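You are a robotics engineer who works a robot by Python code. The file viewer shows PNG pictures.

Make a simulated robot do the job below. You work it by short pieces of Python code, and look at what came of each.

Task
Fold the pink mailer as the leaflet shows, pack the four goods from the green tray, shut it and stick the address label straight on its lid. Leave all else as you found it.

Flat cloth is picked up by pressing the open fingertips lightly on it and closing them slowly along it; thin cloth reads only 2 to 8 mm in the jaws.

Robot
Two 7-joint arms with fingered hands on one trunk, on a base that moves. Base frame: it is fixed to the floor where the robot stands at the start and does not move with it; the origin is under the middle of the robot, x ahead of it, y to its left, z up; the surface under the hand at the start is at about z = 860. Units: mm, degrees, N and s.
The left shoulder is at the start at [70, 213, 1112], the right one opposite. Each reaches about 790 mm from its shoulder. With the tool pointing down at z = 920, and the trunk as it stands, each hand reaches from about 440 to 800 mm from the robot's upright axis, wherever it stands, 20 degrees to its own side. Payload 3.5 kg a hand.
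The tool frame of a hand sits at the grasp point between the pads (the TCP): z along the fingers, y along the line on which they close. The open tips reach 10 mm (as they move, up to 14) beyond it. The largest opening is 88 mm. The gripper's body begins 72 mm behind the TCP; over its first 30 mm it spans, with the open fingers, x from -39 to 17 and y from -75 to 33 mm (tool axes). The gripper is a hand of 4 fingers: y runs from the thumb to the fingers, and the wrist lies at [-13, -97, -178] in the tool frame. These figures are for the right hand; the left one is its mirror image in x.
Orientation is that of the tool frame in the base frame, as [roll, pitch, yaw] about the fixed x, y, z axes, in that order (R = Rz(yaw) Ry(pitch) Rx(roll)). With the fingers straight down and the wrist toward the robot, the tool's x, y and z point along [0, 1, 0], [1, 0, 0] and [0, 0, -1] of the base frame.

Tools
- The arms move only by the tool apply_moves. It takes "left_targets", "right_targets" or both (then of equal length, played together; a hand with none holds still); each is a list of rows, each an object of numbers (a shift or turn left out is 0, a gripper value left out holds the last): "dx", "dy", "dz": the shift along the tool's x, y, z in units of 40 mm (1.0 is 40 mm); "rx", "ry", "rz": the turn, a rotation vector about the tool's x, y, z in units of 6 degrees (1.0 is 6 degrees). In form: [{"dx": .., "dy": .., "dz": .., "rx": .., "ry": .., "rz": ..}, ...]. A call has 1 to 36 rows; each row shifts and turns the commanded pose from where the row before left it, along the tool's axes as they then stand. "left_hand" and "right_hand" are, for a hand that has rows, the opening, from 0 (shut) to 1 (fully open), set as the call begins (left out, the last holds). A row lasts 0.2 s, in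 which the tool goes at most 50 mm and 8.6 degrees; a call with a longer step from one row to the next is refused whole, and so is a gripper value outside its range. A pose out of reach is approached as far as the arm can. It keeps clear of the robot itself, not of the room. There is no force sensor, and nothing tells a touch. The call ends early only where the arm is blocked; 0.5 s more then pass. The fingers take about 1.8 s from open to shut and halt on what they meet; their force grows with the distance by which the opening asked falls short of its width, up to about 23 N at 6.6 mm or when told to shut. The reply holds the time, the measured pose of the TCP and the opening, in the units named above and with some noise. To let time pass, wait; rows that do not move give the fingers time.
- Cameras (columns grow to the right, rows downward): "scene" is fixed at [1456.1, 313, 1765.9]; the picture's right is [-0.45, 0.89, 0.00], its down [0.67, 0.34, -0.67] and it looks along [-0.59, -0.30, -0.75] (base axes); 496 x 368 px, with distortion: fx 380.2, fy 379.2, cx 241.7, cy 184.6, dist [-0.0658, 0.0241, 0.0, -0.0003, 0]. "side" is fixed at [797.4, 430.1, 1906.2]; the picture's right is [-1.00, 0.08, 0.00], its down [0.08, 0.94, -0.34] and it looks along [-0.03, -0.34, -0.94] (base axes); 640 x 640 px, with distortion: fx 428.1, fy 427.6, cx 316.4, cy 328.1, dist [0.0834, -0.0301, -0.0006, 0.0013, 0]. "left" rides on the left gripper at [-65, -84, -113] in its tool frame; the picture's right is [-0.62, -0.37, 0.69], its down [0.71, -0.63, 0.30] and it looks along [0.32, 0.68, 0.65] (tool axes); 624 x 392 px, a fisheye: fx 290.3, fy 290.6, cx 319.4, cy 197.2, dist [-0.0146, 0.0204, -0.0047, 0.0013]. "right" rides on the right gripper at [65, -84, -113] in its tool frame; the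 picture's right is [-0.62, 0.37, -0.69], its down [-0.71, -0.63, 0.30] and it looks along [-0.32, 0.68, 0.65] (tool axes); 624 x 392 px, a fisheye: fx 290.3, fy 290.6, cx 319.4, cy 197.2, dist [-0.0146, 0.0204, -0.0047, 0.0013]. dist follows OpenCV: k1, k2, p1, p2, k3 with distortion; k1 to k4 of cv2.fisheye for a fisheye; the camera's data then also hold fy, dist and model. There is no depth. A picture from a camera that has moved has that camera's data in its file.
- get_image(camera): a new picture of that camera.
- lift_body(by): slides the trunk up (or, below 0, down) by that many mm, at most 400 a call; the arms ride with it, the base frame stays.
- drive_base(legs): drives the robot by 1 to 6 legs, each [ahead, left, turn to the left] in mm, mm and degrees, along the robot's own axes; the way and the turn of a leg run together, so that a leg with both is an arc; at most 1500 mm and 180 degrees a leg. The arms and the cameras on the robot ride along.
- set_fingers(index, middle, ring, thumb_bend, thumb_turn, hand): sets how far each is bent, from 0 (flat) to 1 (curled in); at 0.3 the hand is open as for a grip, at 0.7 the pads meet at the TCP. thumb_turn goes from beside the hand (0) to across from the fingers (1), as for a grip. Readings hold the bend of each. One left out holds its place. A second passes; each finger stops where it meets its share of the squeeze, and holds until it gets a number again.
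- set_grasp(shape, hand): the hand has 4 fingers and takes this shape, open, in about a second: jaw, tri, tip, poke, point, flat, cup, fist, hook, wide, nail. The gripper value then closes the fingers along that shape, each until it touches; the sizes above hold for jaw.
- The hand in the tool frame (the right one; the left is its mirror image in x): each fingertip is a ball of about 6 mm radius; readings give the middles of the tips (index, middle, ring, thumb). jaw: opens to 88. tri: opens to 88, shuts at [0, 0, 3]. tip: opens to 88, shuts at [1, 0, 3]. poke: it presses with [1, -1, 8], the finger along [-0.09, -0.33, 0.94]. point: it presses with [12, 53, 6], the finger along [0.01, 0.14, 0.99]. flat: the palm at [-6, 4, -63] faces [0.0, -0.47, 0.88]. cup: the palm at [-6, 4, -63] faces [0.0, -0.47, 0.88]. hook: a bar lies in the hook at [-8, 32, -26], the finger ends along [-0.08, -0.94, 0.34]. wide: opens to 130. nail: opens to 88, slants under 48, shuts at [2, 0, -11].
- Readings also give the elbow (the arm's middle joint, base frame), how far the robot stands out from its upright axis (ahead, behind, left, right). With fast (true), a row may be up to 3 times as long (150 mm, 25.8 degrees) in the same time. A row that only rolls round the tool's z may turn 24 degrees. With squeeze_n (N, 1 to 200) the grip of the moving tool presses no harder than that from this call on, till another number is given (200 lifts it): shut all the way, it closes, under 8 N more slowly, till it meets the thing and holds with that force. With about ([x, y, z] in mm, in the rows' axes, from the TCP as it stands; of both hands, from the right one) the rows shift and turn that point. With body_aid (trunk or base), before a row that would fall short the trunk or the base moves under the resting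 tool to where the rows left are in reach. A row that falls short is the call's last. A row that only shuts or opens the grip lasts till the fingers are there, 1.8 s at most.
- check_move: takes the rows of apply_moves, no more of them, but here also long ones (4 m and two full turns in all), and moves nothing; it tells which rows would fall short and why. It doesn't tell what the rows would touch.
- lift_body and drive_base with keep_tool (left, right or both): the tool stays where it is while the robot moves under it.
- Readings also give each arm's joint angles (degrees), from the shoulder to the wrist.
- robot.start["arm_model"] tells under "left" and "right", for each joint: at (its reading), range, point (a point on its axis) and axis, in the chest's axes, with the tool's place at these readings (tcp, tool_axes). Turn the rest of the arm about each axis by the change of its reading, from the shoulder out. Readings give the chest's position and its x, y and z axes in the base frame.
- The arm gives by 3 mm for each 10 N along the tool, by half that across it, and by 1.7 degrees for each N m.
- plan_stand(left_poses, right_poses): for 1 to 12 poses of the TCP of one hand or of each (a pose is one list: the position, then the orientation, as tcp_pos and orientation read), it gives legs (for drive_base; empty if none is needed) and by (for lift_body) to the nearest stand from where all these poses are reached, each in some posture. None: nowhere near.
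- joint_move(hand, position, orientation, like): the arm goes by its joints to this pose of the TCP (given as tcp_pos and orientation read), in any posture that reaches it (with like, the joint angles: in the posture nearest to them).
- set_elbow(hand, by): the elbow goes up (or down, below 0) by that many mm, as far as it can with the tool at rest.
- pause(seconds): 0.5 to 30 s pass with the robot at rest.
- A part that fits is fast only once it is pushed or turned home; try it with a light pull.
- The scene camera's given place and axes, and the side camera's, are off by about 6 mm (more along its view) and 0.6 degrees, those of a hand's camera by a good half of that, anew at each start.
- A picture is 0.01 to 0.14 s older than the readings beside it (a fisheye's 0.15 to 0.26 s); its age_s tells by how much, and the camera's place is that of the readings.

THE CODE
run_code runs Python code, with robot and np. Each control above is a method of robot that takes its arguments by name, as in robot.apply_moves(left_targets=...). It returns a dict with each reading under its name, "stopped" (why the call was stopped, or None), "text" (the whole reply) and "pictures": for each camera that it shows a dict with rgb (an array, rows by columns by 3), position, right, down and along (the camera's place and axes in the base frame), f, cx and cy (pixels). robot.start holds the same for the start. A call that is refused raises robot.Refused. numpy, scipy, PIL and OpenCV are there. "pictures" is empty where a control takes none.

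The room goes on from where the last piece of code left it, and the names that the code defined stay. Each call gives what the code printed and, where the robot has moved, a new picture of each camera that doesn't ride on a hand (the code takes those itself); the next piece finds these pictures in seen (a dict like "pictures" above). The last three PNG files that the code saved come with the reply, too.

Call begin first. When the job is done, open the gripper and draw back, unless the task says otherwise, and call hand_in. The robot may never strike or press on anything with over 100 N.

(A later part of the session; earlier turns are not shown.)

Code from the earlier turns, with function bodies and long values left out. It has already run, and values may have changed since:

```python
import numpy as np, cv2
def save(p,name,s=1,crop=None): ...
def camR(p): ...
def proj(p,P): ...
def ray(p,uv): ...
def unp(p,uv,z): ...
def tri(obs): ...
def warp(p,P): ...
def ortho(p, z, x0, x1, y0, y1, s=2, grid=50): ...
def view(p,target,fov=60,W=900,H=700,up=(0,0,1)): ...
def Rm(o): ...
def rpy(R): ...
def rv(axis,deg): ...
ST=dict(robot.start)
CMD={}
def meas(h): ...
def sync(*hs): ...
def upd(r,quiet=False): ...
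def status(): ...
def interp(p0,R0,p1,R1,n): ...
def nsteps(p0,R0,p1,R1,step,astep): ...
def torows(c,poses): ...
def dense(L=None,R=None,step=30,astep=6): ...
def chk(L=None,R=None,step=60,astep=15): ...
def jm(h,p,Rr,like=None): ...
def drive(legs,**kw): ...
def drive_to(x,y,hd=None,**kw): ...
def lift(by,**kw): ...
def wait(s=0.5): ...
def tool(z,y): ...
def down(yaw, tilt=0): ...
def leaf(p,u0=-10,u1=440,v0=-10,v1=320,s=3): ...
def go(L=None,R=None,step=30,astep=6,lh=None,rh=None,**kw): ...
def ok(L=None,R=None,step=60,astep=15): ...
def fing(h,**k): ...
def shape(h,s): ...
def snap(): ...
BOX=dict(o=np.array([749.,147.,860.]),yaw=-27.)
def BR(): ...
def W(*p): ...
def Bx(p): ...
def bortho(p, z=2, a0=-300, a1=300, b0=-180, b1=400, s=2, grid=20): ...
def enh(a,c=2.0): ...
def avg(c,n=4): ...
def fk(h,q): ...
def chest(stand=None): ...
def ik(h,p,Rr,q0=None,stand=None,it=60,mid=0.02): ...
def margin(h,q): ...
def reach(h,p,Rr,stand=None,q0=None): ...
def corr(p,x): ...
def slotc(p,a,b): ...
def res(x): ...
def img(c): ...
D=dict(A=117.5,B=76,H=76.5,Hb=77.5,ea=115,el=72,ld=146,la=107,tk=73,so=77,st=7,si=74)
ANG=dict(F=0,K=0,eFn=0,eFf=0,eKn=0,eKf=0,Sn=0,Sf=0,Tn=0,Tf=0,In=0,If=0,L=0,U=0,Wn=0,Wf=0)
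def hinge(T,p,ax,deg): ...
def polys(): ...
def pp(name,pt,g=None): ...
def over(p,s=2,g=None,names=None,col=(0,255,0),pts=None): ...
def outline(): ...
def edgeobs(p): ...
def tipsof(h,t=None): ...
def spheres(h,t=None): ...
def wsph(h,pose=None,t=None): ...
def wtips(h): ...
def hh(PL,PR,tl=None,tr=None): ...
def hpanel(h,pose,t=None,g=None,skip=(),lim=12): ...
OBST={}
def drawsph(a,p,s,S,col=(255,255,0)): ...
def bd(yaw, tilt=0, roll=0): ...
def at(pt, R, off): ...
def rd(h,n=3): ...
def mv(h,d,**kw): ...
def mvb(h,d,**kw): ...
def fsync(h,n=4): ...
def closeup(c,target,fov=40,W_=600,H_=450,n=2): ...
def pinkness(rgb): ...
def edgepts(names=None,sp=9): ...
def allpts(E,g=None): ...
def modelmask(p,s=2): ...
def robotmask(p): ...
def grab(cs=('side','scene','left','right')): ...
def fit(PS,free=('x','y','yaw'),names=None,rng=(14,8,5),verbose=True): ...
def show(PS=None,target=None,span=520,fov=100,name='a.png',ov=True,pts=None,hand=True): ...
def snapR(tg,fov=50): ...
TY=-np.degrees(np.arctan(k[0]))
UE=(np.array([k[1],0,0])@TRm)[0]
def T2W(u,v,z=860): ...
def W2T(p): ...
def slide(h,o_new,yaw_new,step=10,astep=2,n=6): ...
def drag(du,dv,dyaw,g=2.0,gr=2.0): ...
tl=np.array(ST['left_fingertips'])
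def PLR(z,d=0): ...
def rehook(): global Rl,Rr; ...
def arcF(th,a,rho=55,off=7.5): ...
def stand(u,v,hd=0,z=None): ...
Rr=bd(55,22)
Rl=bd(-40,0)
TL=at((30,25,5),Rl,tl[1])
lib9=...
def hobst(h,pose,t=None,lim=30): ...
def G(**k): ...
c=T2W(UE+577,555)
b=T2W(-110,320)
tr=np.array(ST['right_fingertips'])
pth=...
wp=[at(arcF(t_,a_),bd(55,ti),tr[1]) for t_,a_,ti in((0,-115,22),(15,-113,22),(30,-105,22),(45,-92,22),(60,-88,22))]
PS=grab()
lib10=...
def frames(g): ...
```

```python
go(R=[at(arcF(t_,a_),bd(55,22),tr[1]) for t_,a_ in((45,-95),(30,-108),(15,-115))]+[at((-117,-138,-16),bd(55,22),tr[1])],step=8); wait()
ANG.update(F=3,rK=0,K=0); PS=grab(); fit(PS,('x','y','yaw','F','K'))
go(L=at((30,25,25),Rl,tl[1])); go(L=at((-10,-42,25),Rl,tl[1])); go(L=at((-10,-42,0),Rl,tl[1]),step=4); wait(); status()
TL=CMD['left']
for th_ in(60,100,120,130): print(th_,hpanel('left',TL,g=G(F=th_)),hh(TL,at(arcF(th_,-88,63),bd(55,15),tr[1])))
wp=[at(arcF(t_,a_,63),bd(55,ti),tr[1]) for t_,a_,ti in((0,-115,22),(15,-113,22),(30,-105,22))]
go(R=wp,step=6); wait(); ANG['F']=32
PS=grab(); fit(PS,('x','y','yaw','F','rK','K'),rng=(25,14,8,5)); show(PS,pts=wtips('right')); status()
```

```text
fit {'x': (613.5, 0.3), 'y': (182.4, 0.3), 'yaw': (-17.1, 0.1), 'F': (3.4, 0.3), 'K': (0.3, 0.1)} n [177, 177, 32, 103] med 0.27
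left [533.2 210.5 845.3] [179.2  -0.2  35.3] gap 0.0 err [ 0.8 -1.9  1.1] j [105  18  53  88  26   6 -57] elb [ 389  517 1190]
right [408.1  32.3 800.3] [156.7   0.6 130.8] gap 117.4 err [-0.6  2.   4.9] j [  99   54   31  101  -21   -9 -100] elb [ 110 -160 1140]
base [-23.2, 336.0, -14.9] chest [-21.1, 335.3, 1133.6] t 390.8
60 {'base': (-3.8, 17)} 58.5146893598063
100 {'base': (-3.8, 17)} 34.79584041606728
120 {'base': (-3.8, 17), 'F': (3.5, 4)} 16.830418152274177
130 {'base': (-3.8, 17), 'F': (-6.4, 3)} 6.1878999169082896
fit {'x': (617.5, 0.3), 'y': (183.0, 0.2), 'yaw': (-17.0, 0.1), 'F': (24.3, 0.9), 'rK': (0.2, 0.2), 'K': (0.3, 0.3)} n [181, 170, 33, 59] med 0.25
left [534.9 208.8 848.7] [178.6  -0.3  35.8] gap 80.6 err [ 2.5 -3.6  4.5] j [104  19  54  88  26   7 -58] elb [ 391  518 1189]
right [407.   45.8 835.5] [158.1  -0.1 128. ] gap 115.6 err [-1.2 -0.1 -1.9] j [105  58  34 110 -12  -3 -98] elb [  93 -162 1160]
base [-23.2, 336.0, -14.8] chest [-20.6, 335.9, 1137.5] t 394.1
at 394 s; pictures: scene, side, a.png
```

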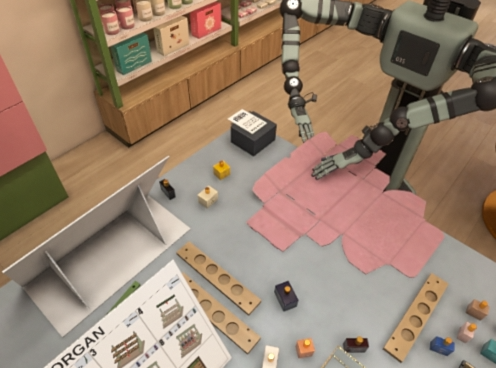

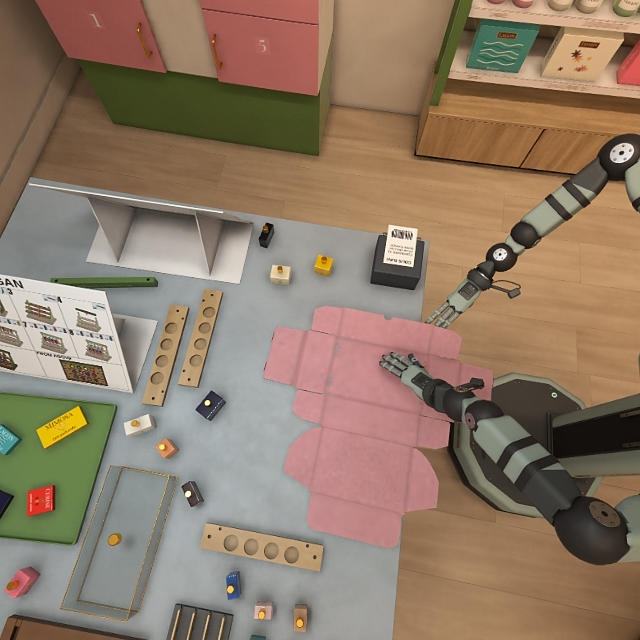

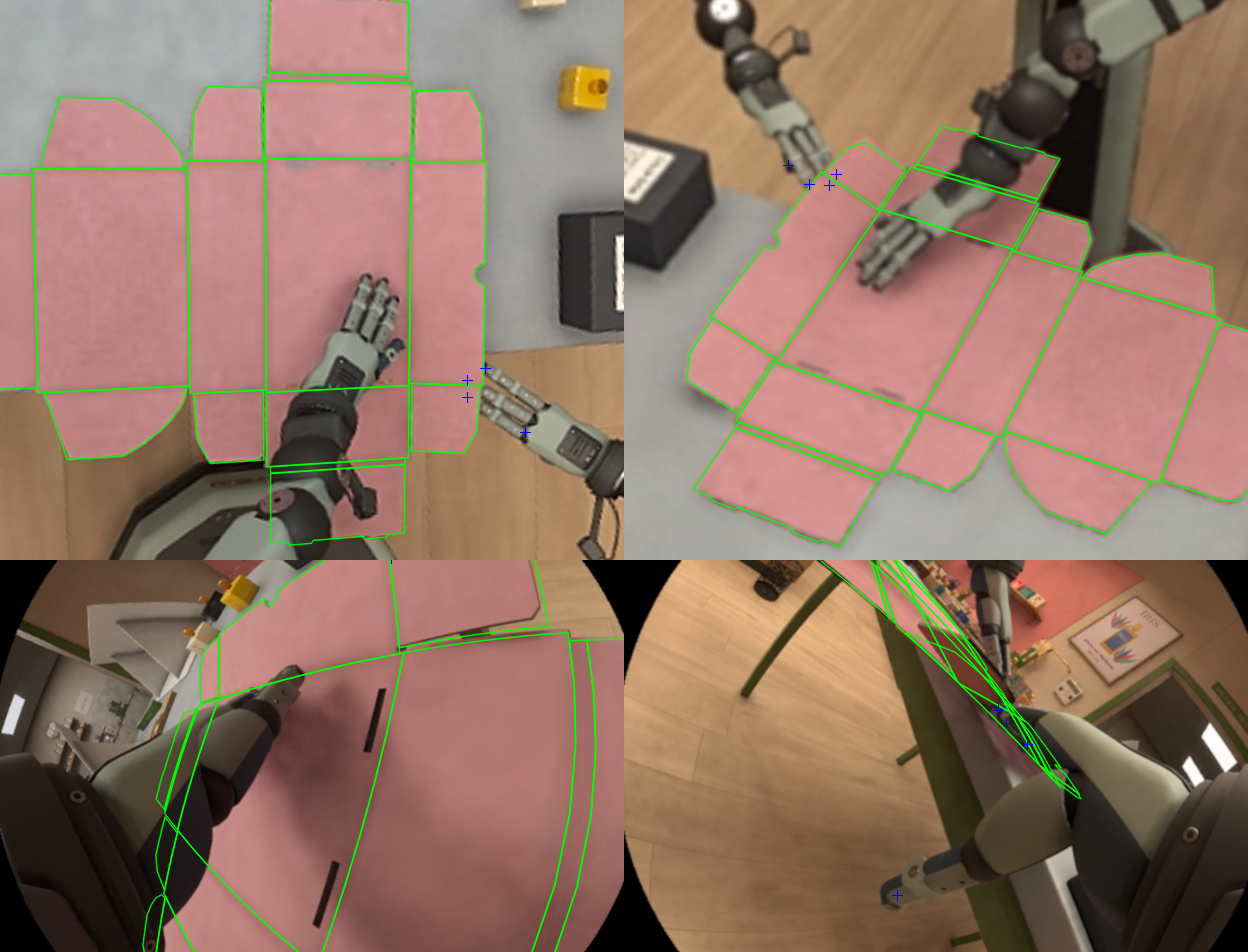

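```python
go(R=[at(arcF(t_,a_,58),bd(55,ti),tr[1]) for t_,a_,ti in((35,-100,22),(48,-90,22),(60,-85,22))],step=6); wait(); ANG['F']=58
PS=grab(); fit(PS,('x','y','yaw','F','rK','K'),rng=(25,14,8,5)); show(PS,pts=wtips('right')); status()
```

```text
fit {'x': (621.9, 0.3), 'y': (186.8, 0.3), 'yaw': (-25.0, 0.1), 'F': (50.0, 0.7), 'rK': (0.0, 0.2), 'K': (-0.2, 0.2)} n [173, 169, 33, 41] med 0.28
left [534.8 210.1 847.5] [178.8  -0.1  35.8] gap 80.6 err [ 2.4 -2.3  3.3] j [104  19  54  89  26   7 -58] elb [ 392  521 1189]
right [436.9  61.7 857.3] [157.8  -0.1 127.8] gap 117.5 err [-1.3 -0.5 -1.6] j [107  53  36 108 -10  -2 -93] elb [ 117 -151 1172]
base [-23.2, 336.0, -14.9] chest [-20.8, 336.1, 1137.5] t 396.9
at 397 s; pictures: scene, side, a.png
```

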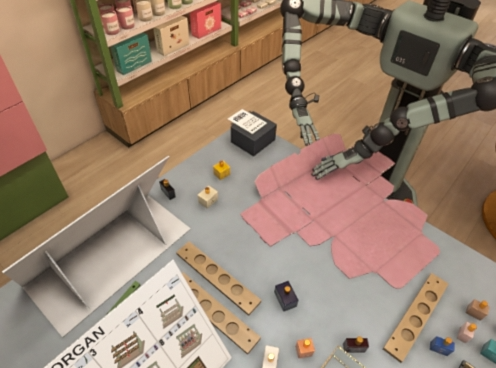

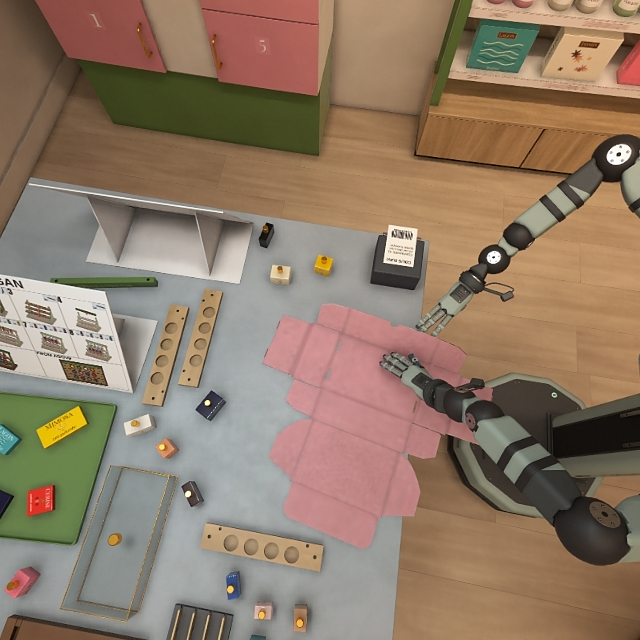

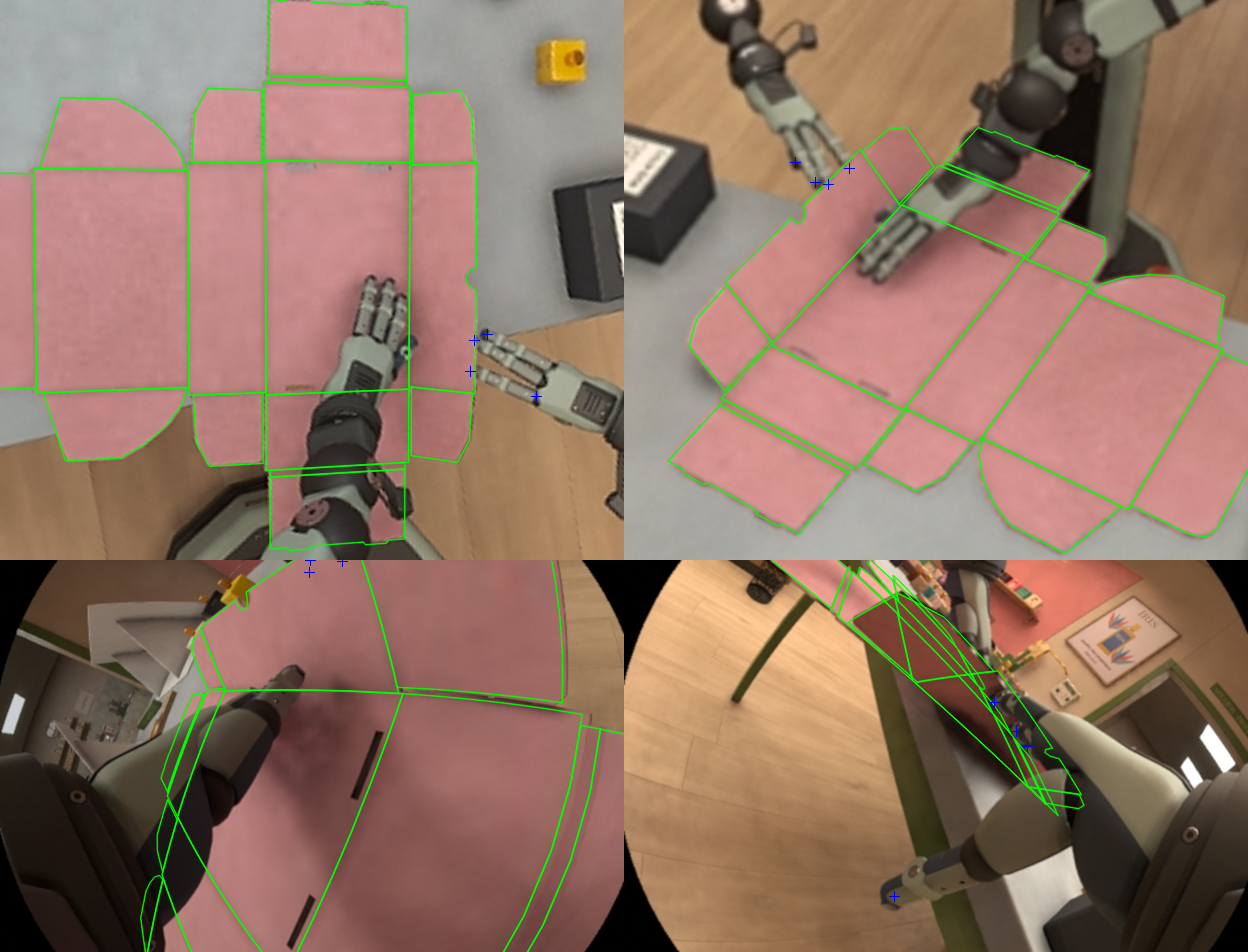

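```python
p,R=CMD['right']; go(R=(p+BR()@np.array([-10,-35,-15]),R),step=6); go(R=(p+BR()@np.array([-30,-70,-15]),R),step=10); wait(1)
ANG['F']=30; PS=grab(); fit(PS,('x','y','yaw','F'),rng=(25,14,8,5)); wait(5); PS=grab(); fit(PS,('x','y','yaw','F','eFn','eFf'));show(PS); status(); print(ST['right_fingertips'])
```

```text
fit {'x': (622.5, 0.3), 'y': (187.2, 0.2), 'yaw': (-25.8, 0.1), 'F': (26.4, 0.5)} n [183, 177, 36, 49] med 0.25
fit {'x': (622.3, 0.3), 'y': (187.1, 0.3), 'yaw': (-25.8, 0.1), 'F': (26.4, 0.5), 'eFn': (-2.5, 0.6), 'eFf': (0.5, 0.6)} n [182, 181, 35, 47] med 0.23
left [533.5 209.2 847.5] [178.8  -0.1  35.3] gap 0.0 err [ 1.1 -3.2  3.3] j [104  19  54  88  26   6 -58] elb [ 391  525 1186]
right [379.5  13.5 843.8] [157.9   0.1 127.9] gap 120.2 err [-1.9  2.  -0.1] j [ 111   65   28  112  -10   -9 -102] elb [  51 -175 1163]
base [-23.2, 336.0, -14.8] chest [-22.5, 335.4, 1137.2] t 406.7
[[10.1, 82.5, -22.5], [-9.4, 88.9, -16.8], [-26.5, 82.8, -19.4], [0.0, -50.2, 1.2]]
at 407 s; pictures: scene, side, a.png
```

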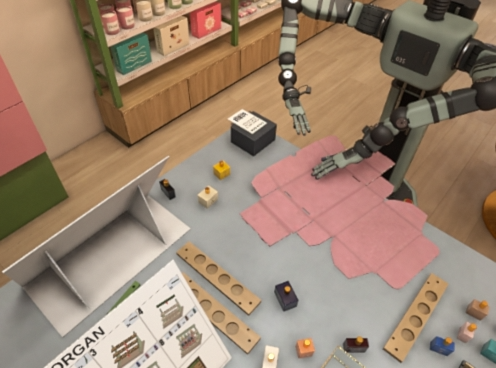

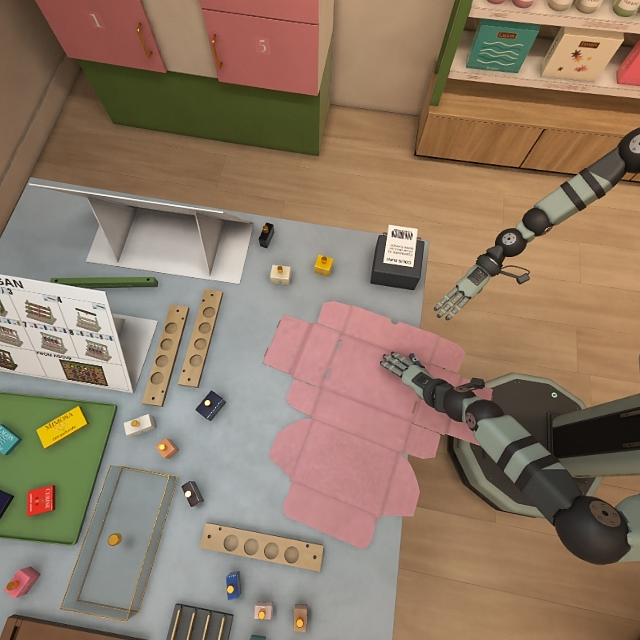

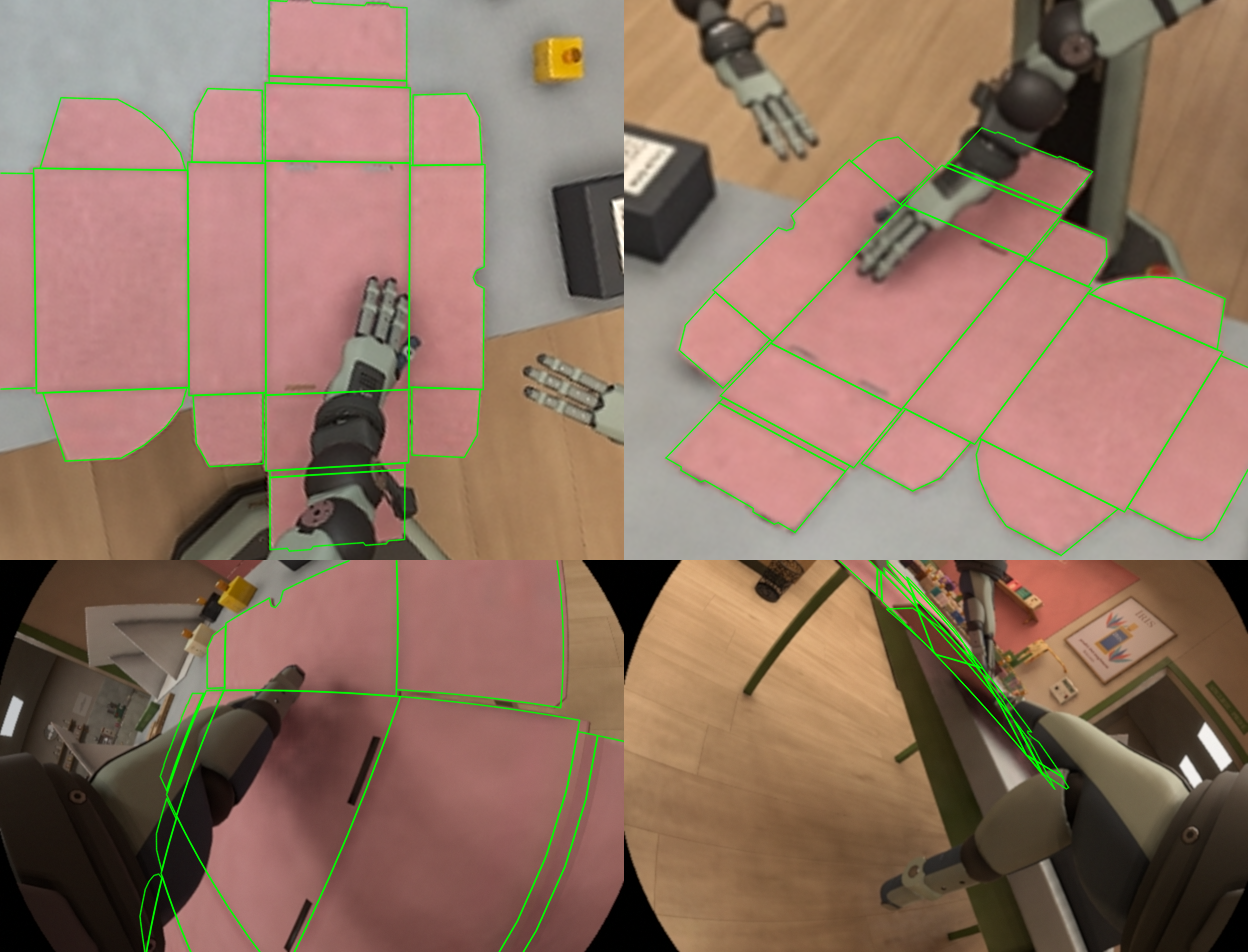

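```python
shape('right','flat'); wait(1.5); tr=np.array(ST['right_fingertips'])
mv('left',(0,0,25)); Rl=bd(-50,0); TL=at((0,-35,0),Rl,tl[1])
pth=[(26,(-25,-175,12),10),(26,(0,-140,10),10),(45,arcF(45,0,58),10),(90,arcF(90,0,58),10),(130,arcF(130,0,58),5)]
for th_,pt,ti in pth:
    T=at(pt,bd(68,ti),tr[1]); print(th_,round(hh(TL,T)),hobst('right',T),hpanel('right',T,g=G(F=th_)),hpanel('left',TL,g=G(F=th_)),int(reach('right',*T)[0]))
print(reach('left',*TL))
```

```text
26 122 {'disp': (2.6, 19), 'table': (6.0, 17)} {} {'base': (-3.1, 8)} 54
26 87 {'disp': (-7.8, 37), 'table': (4.0, 17)} {'F': (-0.7, 6)} {'base': (-3.1, 8)} 61
45 75 {'disp': (13.3, 38)} {'F': (-5.7, 7)} {'base': (-3.1, 8)} 59
90 48 {} {'F': (1.0, 8)} {'base': (-3.1, 8)} 57
130 13 {} {'F': (1.5, 17)} {'base': (-3.1, 8), 'F': (6.3, 4)} 49
(39.55661690070457, array([103.2,  16.6,  43. ,  70. ,  11.5, -22.6, -76.7]))
at 410 s; pictures: scene, side
```

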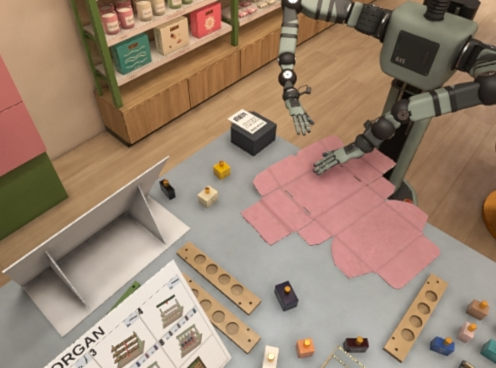

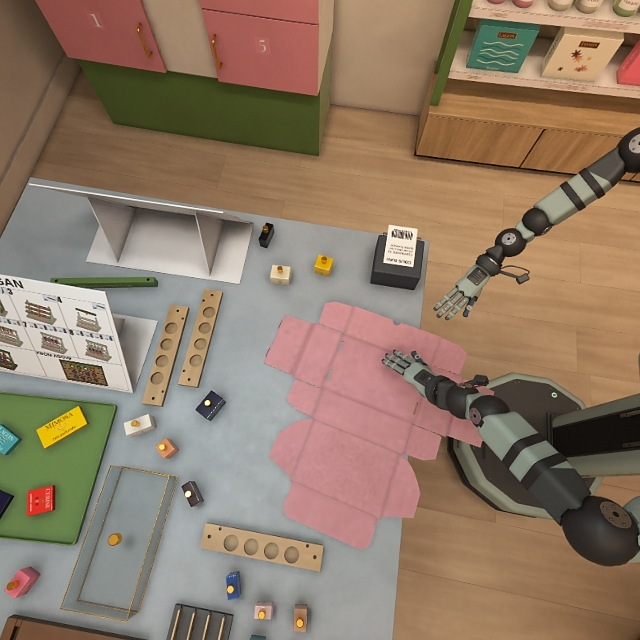

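```python
TL=at((-32,-35,0),Rl,tl[1]); yw=48; aa=-14
pth=[(26,(-50,-180,12),3),(26,(aa,-143,10),3),(45,arcF(45,aa,58,11),5),(90,arcF(90,aa,58,11),10),(130,arcF(130,aa,58,11),8)]
bad=False
for th_,pt,ti in pth:
    T=at(pt,bd(yw,ti),tr[1]); o=hobst('right',T); print(th_,round(hh(TL,T)),o,hpanel('right',T,g=G(F=th_)),hpanel('left',TL,g=G(F=th_)),int(reach('right',*T)[0]))
    bad|=o.get('disp',(99,))[0]<8
if not bad:
    go(L=at((-32,-35,25),Rl,tl[1])); go(L=TL,step=4)
    go(R=[at((-80,-215,50),bd(yw,3),tr[1])]+[at(pt,bd(yw,ti),tr[1]) for th_,pt,ti in pth[:1]],step=15)
    go(R=[at(pt,bd(yw,ti),tr[1]) for th_,pt,ti in pth[1:3]]+[at(arcF(60,aa,58,11),bd(yw,7),tr[1])],step=6); wait()
    ANG['F']=58; PS=grab(); fit(PS,('x','y','yaw','F','rK','K'),rng=(25,14,8,5)); show(PS,pts=wtips('right')); status(); print(Bx(wtips('right')),Bx(wtips('left')))
```

```text
26 120 {'table': (6.0, 17)} {} {'base': (-3.1, 8)} 32
26 84 {'table': (4.0, 17)} {'F': (-6.2, 6)} {'base': (-3.1, 8)} 42
45 72 {} {'F': (-5.9, 35)} {'base': (-3.1, 8)} 40
90 51 {} {'F': (-2.6, 8)} {'base': (-3.1, 8)} 39
130 25 {} {'F': (2.1, 8)} {'base': (-3.1, 8), 'F': (6.3, 4)} 43
fit {'x': (621.3, 0.3), 'y': (188.3, 0.3), 'yaw': (-26.5, 0.1), 'F': (59.7, 0.7), 'rK': (0.4, 0.2), 'K': (0.5, 0.3)} n [182, 173, 7, 65] med 0.22
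left [548.8 249.6 849. ] [178.5  -0.3  14.1] gap 0.0 err [ 1.3 -4.   4.8] j [104  24  49  83  16 -14 -81] elb [ 388  552 1189]
right [477.  65. 874.] [173.3   0.2 112.1] gap 80.7 err [ 0.5 -1.3 -4.2] j [115  38  40 105  14   9 -64] elb [ 171 -106 1225]
base [-23.2, 336.0, -14.9] chest [-19.9, 332.9, 1137.9] t 420.6
[[ -31.9 -110.2   43.3]
 [ -10.  -116.1   41.1]
 [  -1.4 -132.2   43. ]
 [ -71.8 -120.3   58. ]] [[-48.5 -45.4  12.1]
 [-27.5 -38.5   7.3]
 [-19.2 -21.7  11.4]
 [-88.  -34.9  29.7]]
at 421 s; pictures: scene, side, a.png
```

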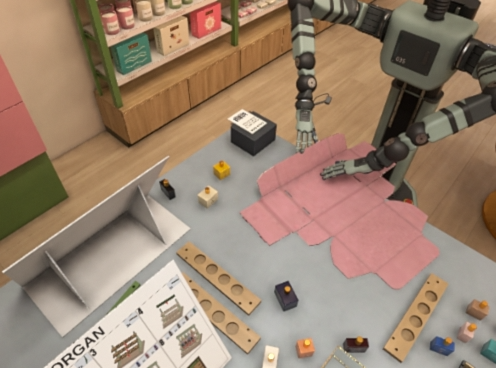

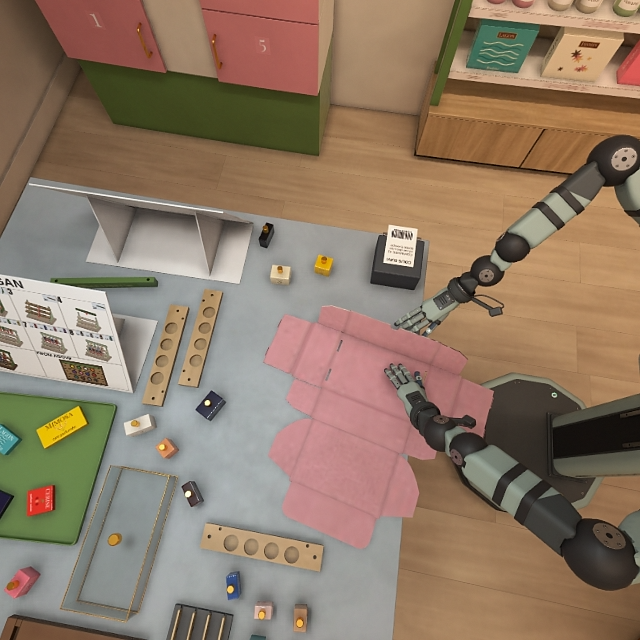

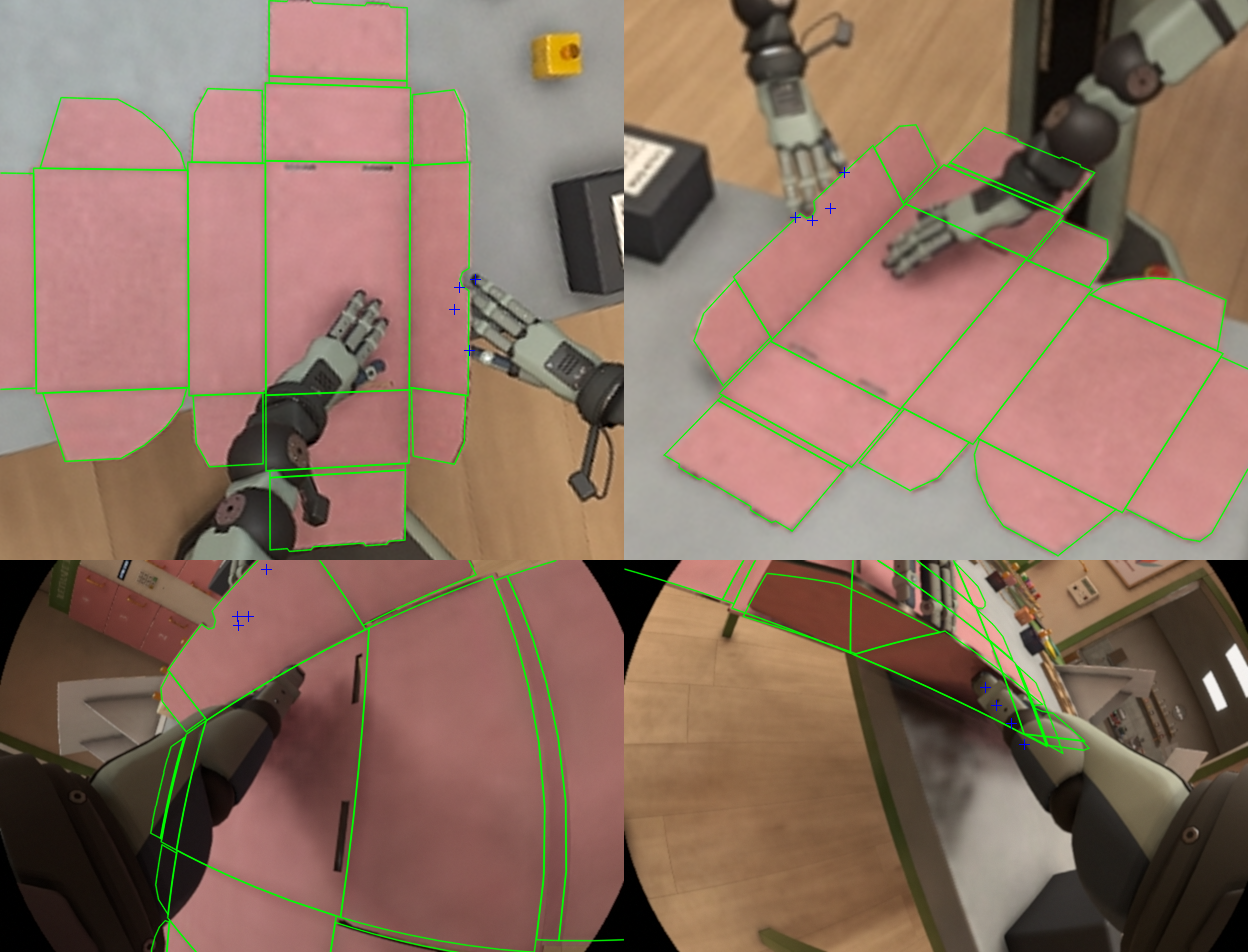

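```python
def pushF(a0,a1,aa,rho=58,off=10,ti=8):
    n=max(1,int(abs(a1-a0)/10)); go(R=[at(arcF(t_,aa,rho,off),bd(yw,ti),tr[1]) for t_ in np.linspace(a0,a1,n+1)[1:]],step=6); wait()
yw=55
for a0,a1 in((60,90),(90,115)):
    pushF(a0,a1,-14); ANG['F']=a1; PS=grab(); fit(PS,('x','y','yaw','F'),rng=(20,14,8,5)); print(meas('right')[0]-CMD['right'][0],meas('left')[0]-CMD['left'][0])
show(PS,name='b.png')
pushF(115,70,-14); wait(1); ANG['F']=85; PS=grab(); fit(PS,('x','y','yaw','F'),rng=(25,14,8,5)); show(PS)
```

```text
fit {'x': (621.6, 0.3), 'y': (189.6, 0.2), 'yaw': (-26.9, 0.1), 'F': (91.3, 0.4)} n [182, 173, 11, 71] med 0.3
[ 0.3 -1.1 -0.8] [ 1.4 -1.8  3.6]
fit {'x': (621.6, 0.4), 'y': (188.9, 0.2), 'yaw': (-26.9, 0.1), 'F': (117.5, 0.5)} n [191, 225, 7, 68] med 0.41
[ 0.5 -0.1  0.5] [ 1.6 -1.4  4.7]
fit {'x': (621.9, 0.3), 'y': (189.5, 0.3), 'yaw': (-26.9, 0.1), 'F': (78.7, 0.5)} n [183, 176, 12, 68] med 0.29
at 429 s; pictures: scene, side, b.png, a.png
```

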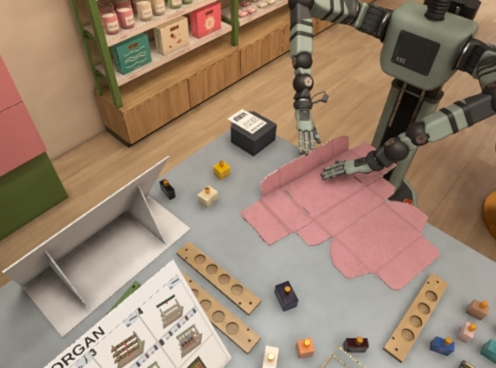

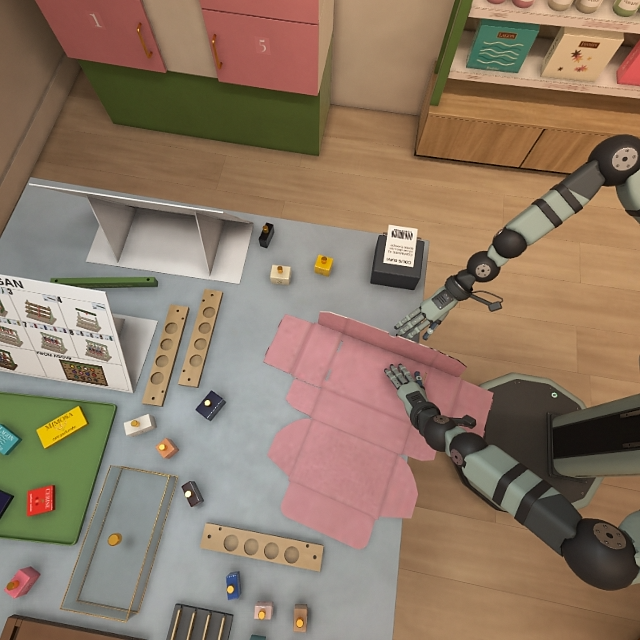

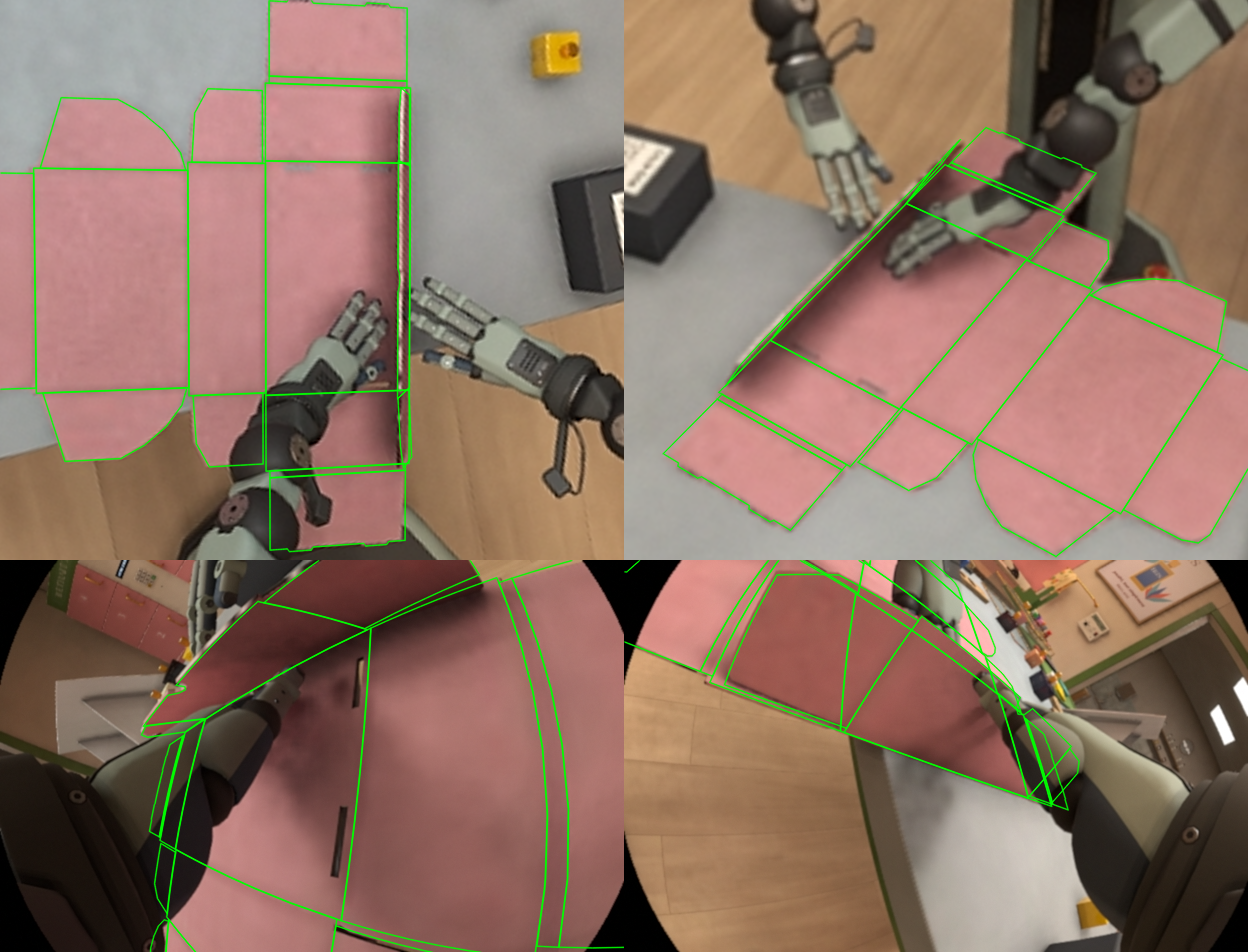

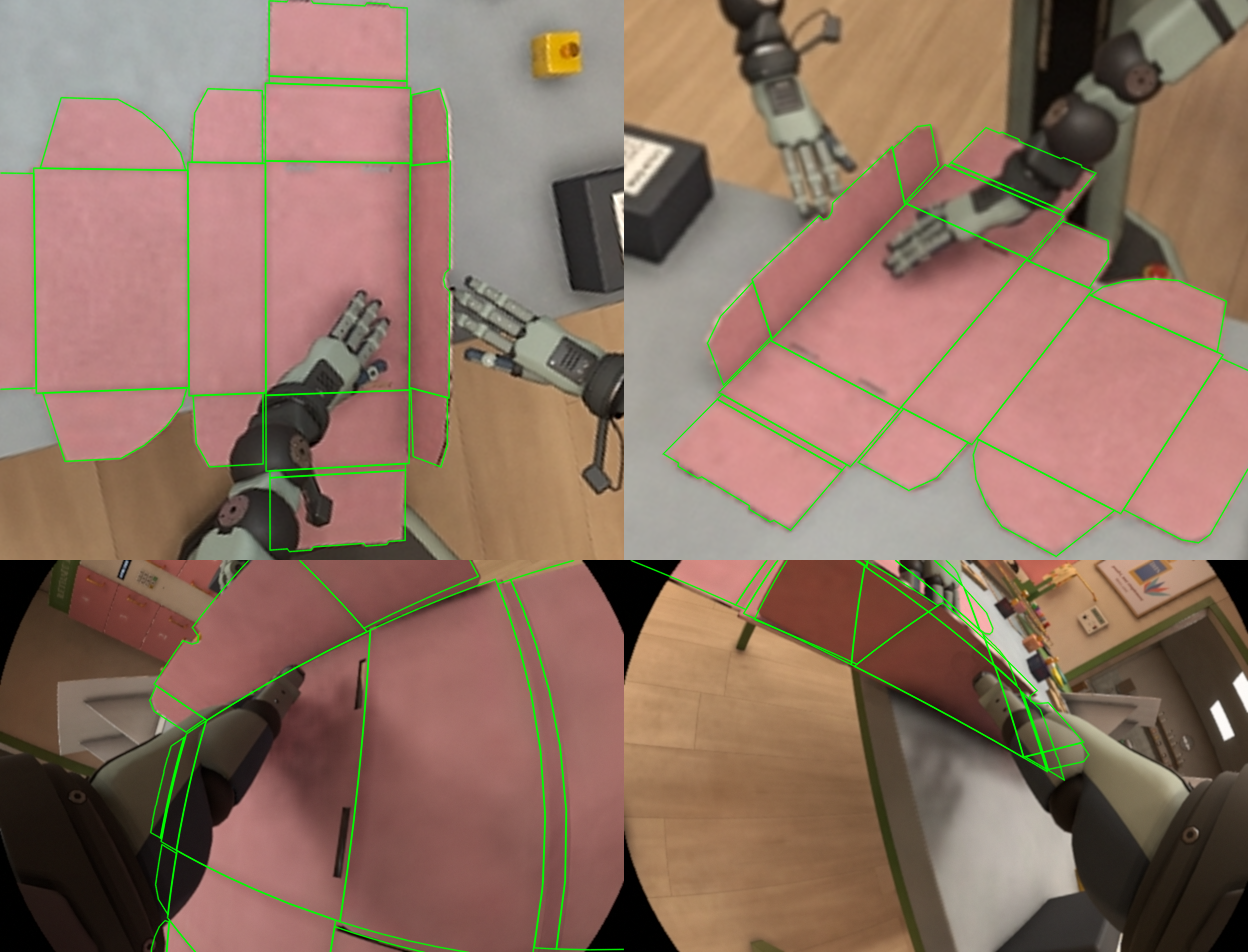

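```python
pushF(70,129,-14); ANG['F']=131; PS=grab(); fit(PS,('x','y','yaw','F'),rng=(20,14,8,5)); print(meas('right')[0]-CMD['right'][0],meas('left')[0]-CMD['left'][0]); show(PS,name='b.png')
pushF(129,65,-14); wait(1); ANG['F']=88; PS=grab(); fit(PS,('x','y','yaw','F','eFn','eFf'),rng=(20,14,8,5)); show(PS)
```

```text
fit {'x': (622.2, 0.3), 'y': (189.4, 0.3), 'yaw': (-26.8, 0.1), 'F': (129.5, 1.0)} n [199, 202, 10, 58] med 0.3
[-0.6 -0.3 -1.1] [ 1.7 -2.4  4. ]
fit {'x': (622.0, 0.3), 'y': (189.7, 0.3), 'yaw': (-26.9, 0.1), 'F': (90.1, 0.4), 'eFn': (1.6, 1.2), 'eFf': (0.6, 1.0)} n [183, 183, 14, 56] med 0.29
at 437 s; pictures: scene, side, b.png, a.png
```

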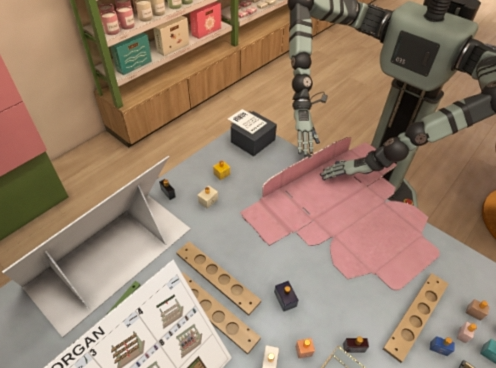

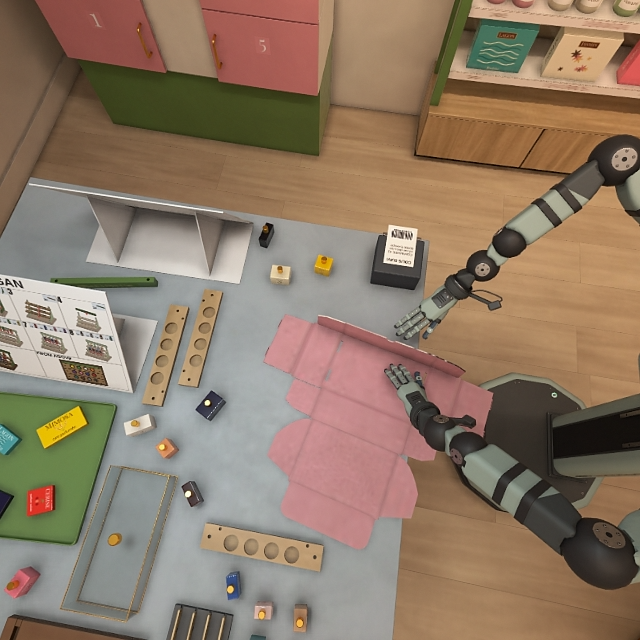

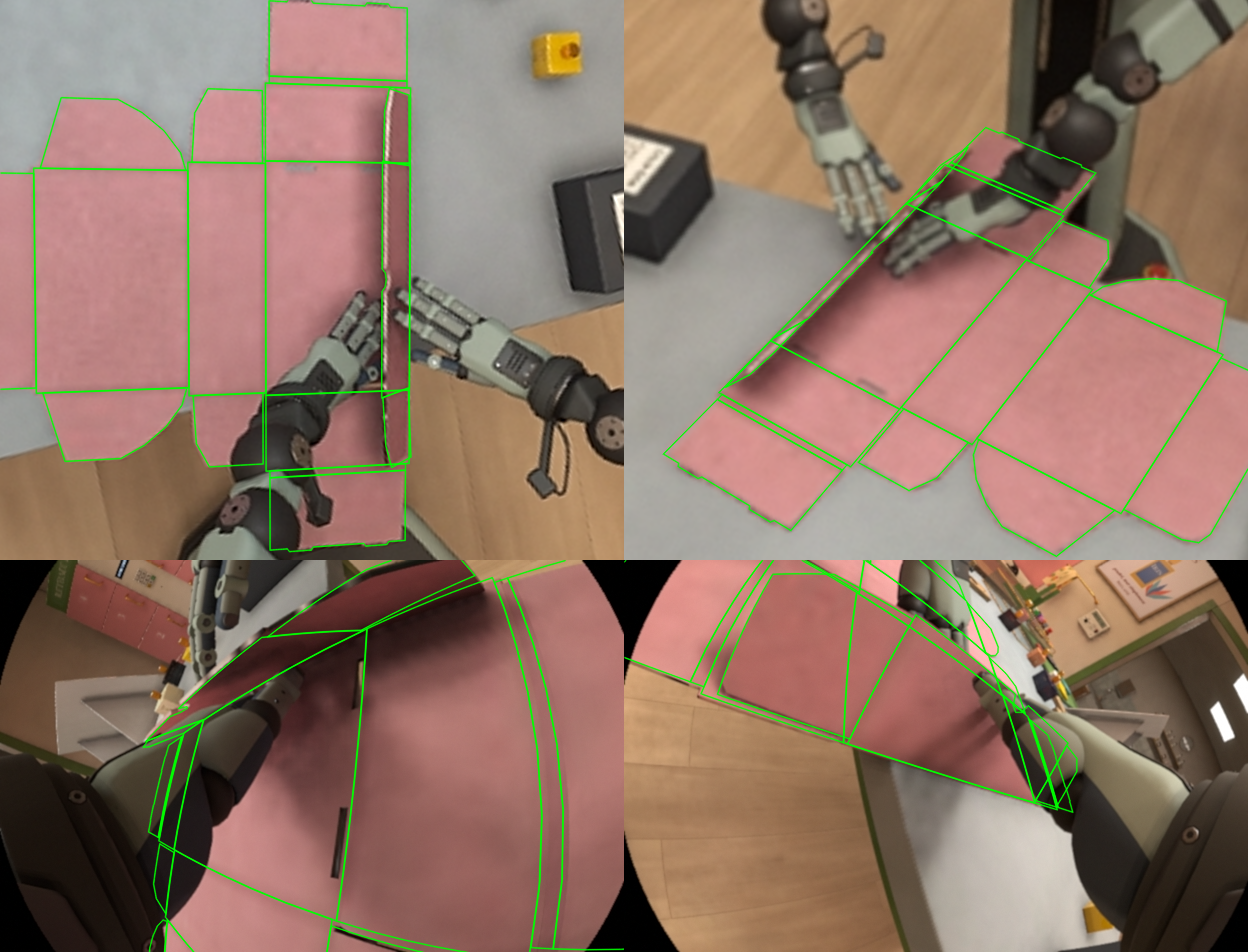

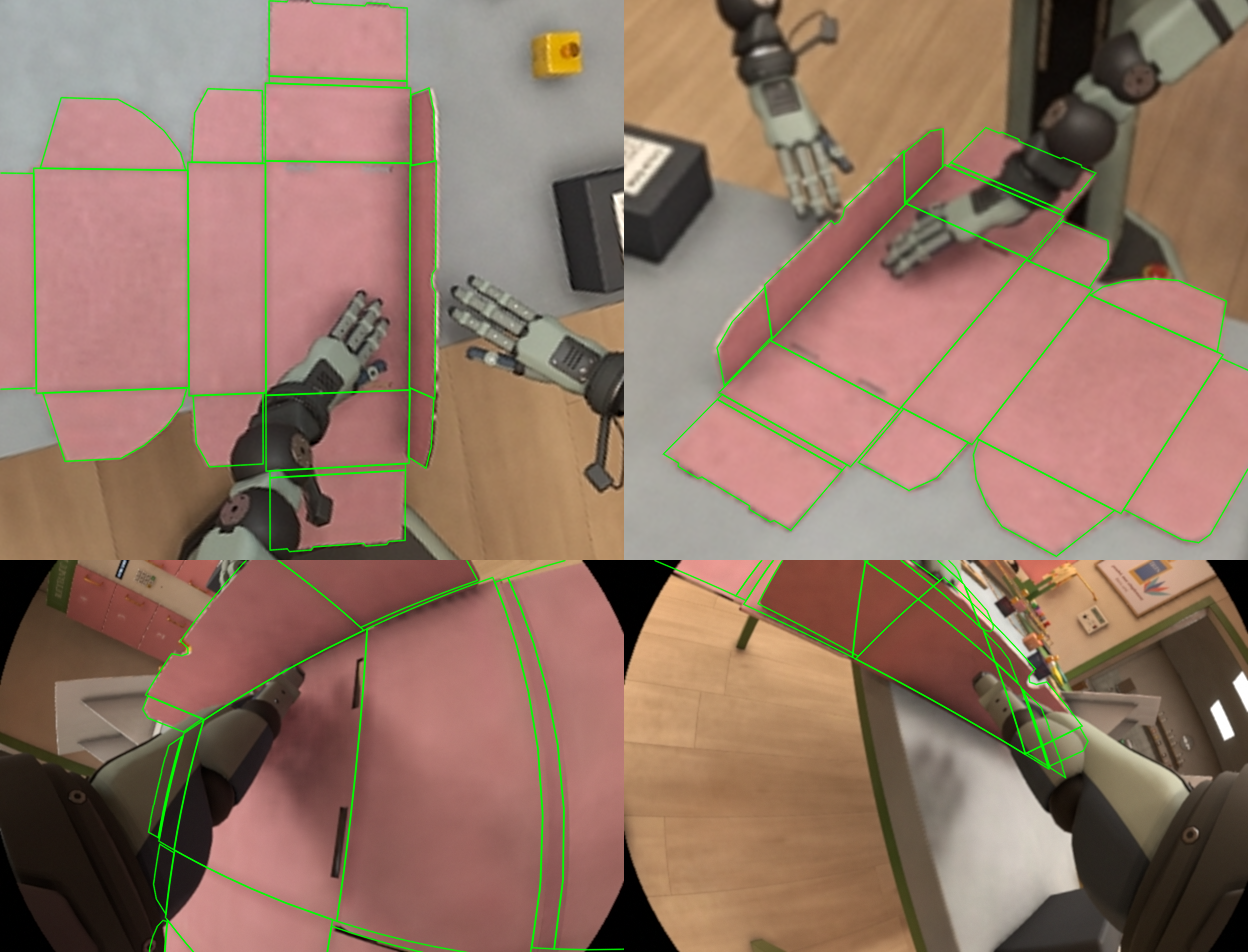

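```python
ANG.update(eFn=0,eFf=0)
Rr=bd(55,-5); piv=wtips('left')[1].copy(); piv[2]=860
T0=at((75,-105,30),Rr,tr[1]); T1=at((75,-89,30),Rr,tr[1])
def rotp(T,piv,deg): Rz=rv([0,0,1],deg); return (piv+Rz@(T[0]-piv),Rz@T[1])
print(hobst('right',T0),hpanel('right',T1),hh(CMD['left'],rotp(T1,piv,15)),hobst('right',rotp(T1,piv,15)))
assert hobst('right',T0).get('disp',(99,))[0]>8
mv('left',(0,0,2))
go(R=[(CMD['right'][0]+[0,0,40],Rr),(T0[0]+[0,0,45],Rr),T0],step=20); go(R=T1,step=5)
def rotbox(piv,deg): BOX['o']=piv+rv([0,0,1],deg)@(BOX['o']-piv); BOX['yaw']+=deg
go(R=[rotp(T1,piv,d) for d in(4,8,12,16)],step=4); wait(); rotbox(piv,13)
PS=grab(); fit(PS,('x','y','yaw','F'),rng=(30,20,14,8,5)); show(PS); print(W2T(BOX['o']),W2T(W(-115,135,0)))
```

```text
{} {'F': (2.9, 8)} 80.343944774474 {}
fit {'x': (622.4, 0.3), 'y': (198.6, 0.3), 'yaw': (-19.8, 0.1), 'F': (110.6, 0.4)} n [272, 185, 8, 76] med 0.39
[550.1 352.4 860. ] [447.  496.7 860. ]
at 445 s; pictures: scene, side, a.png
```

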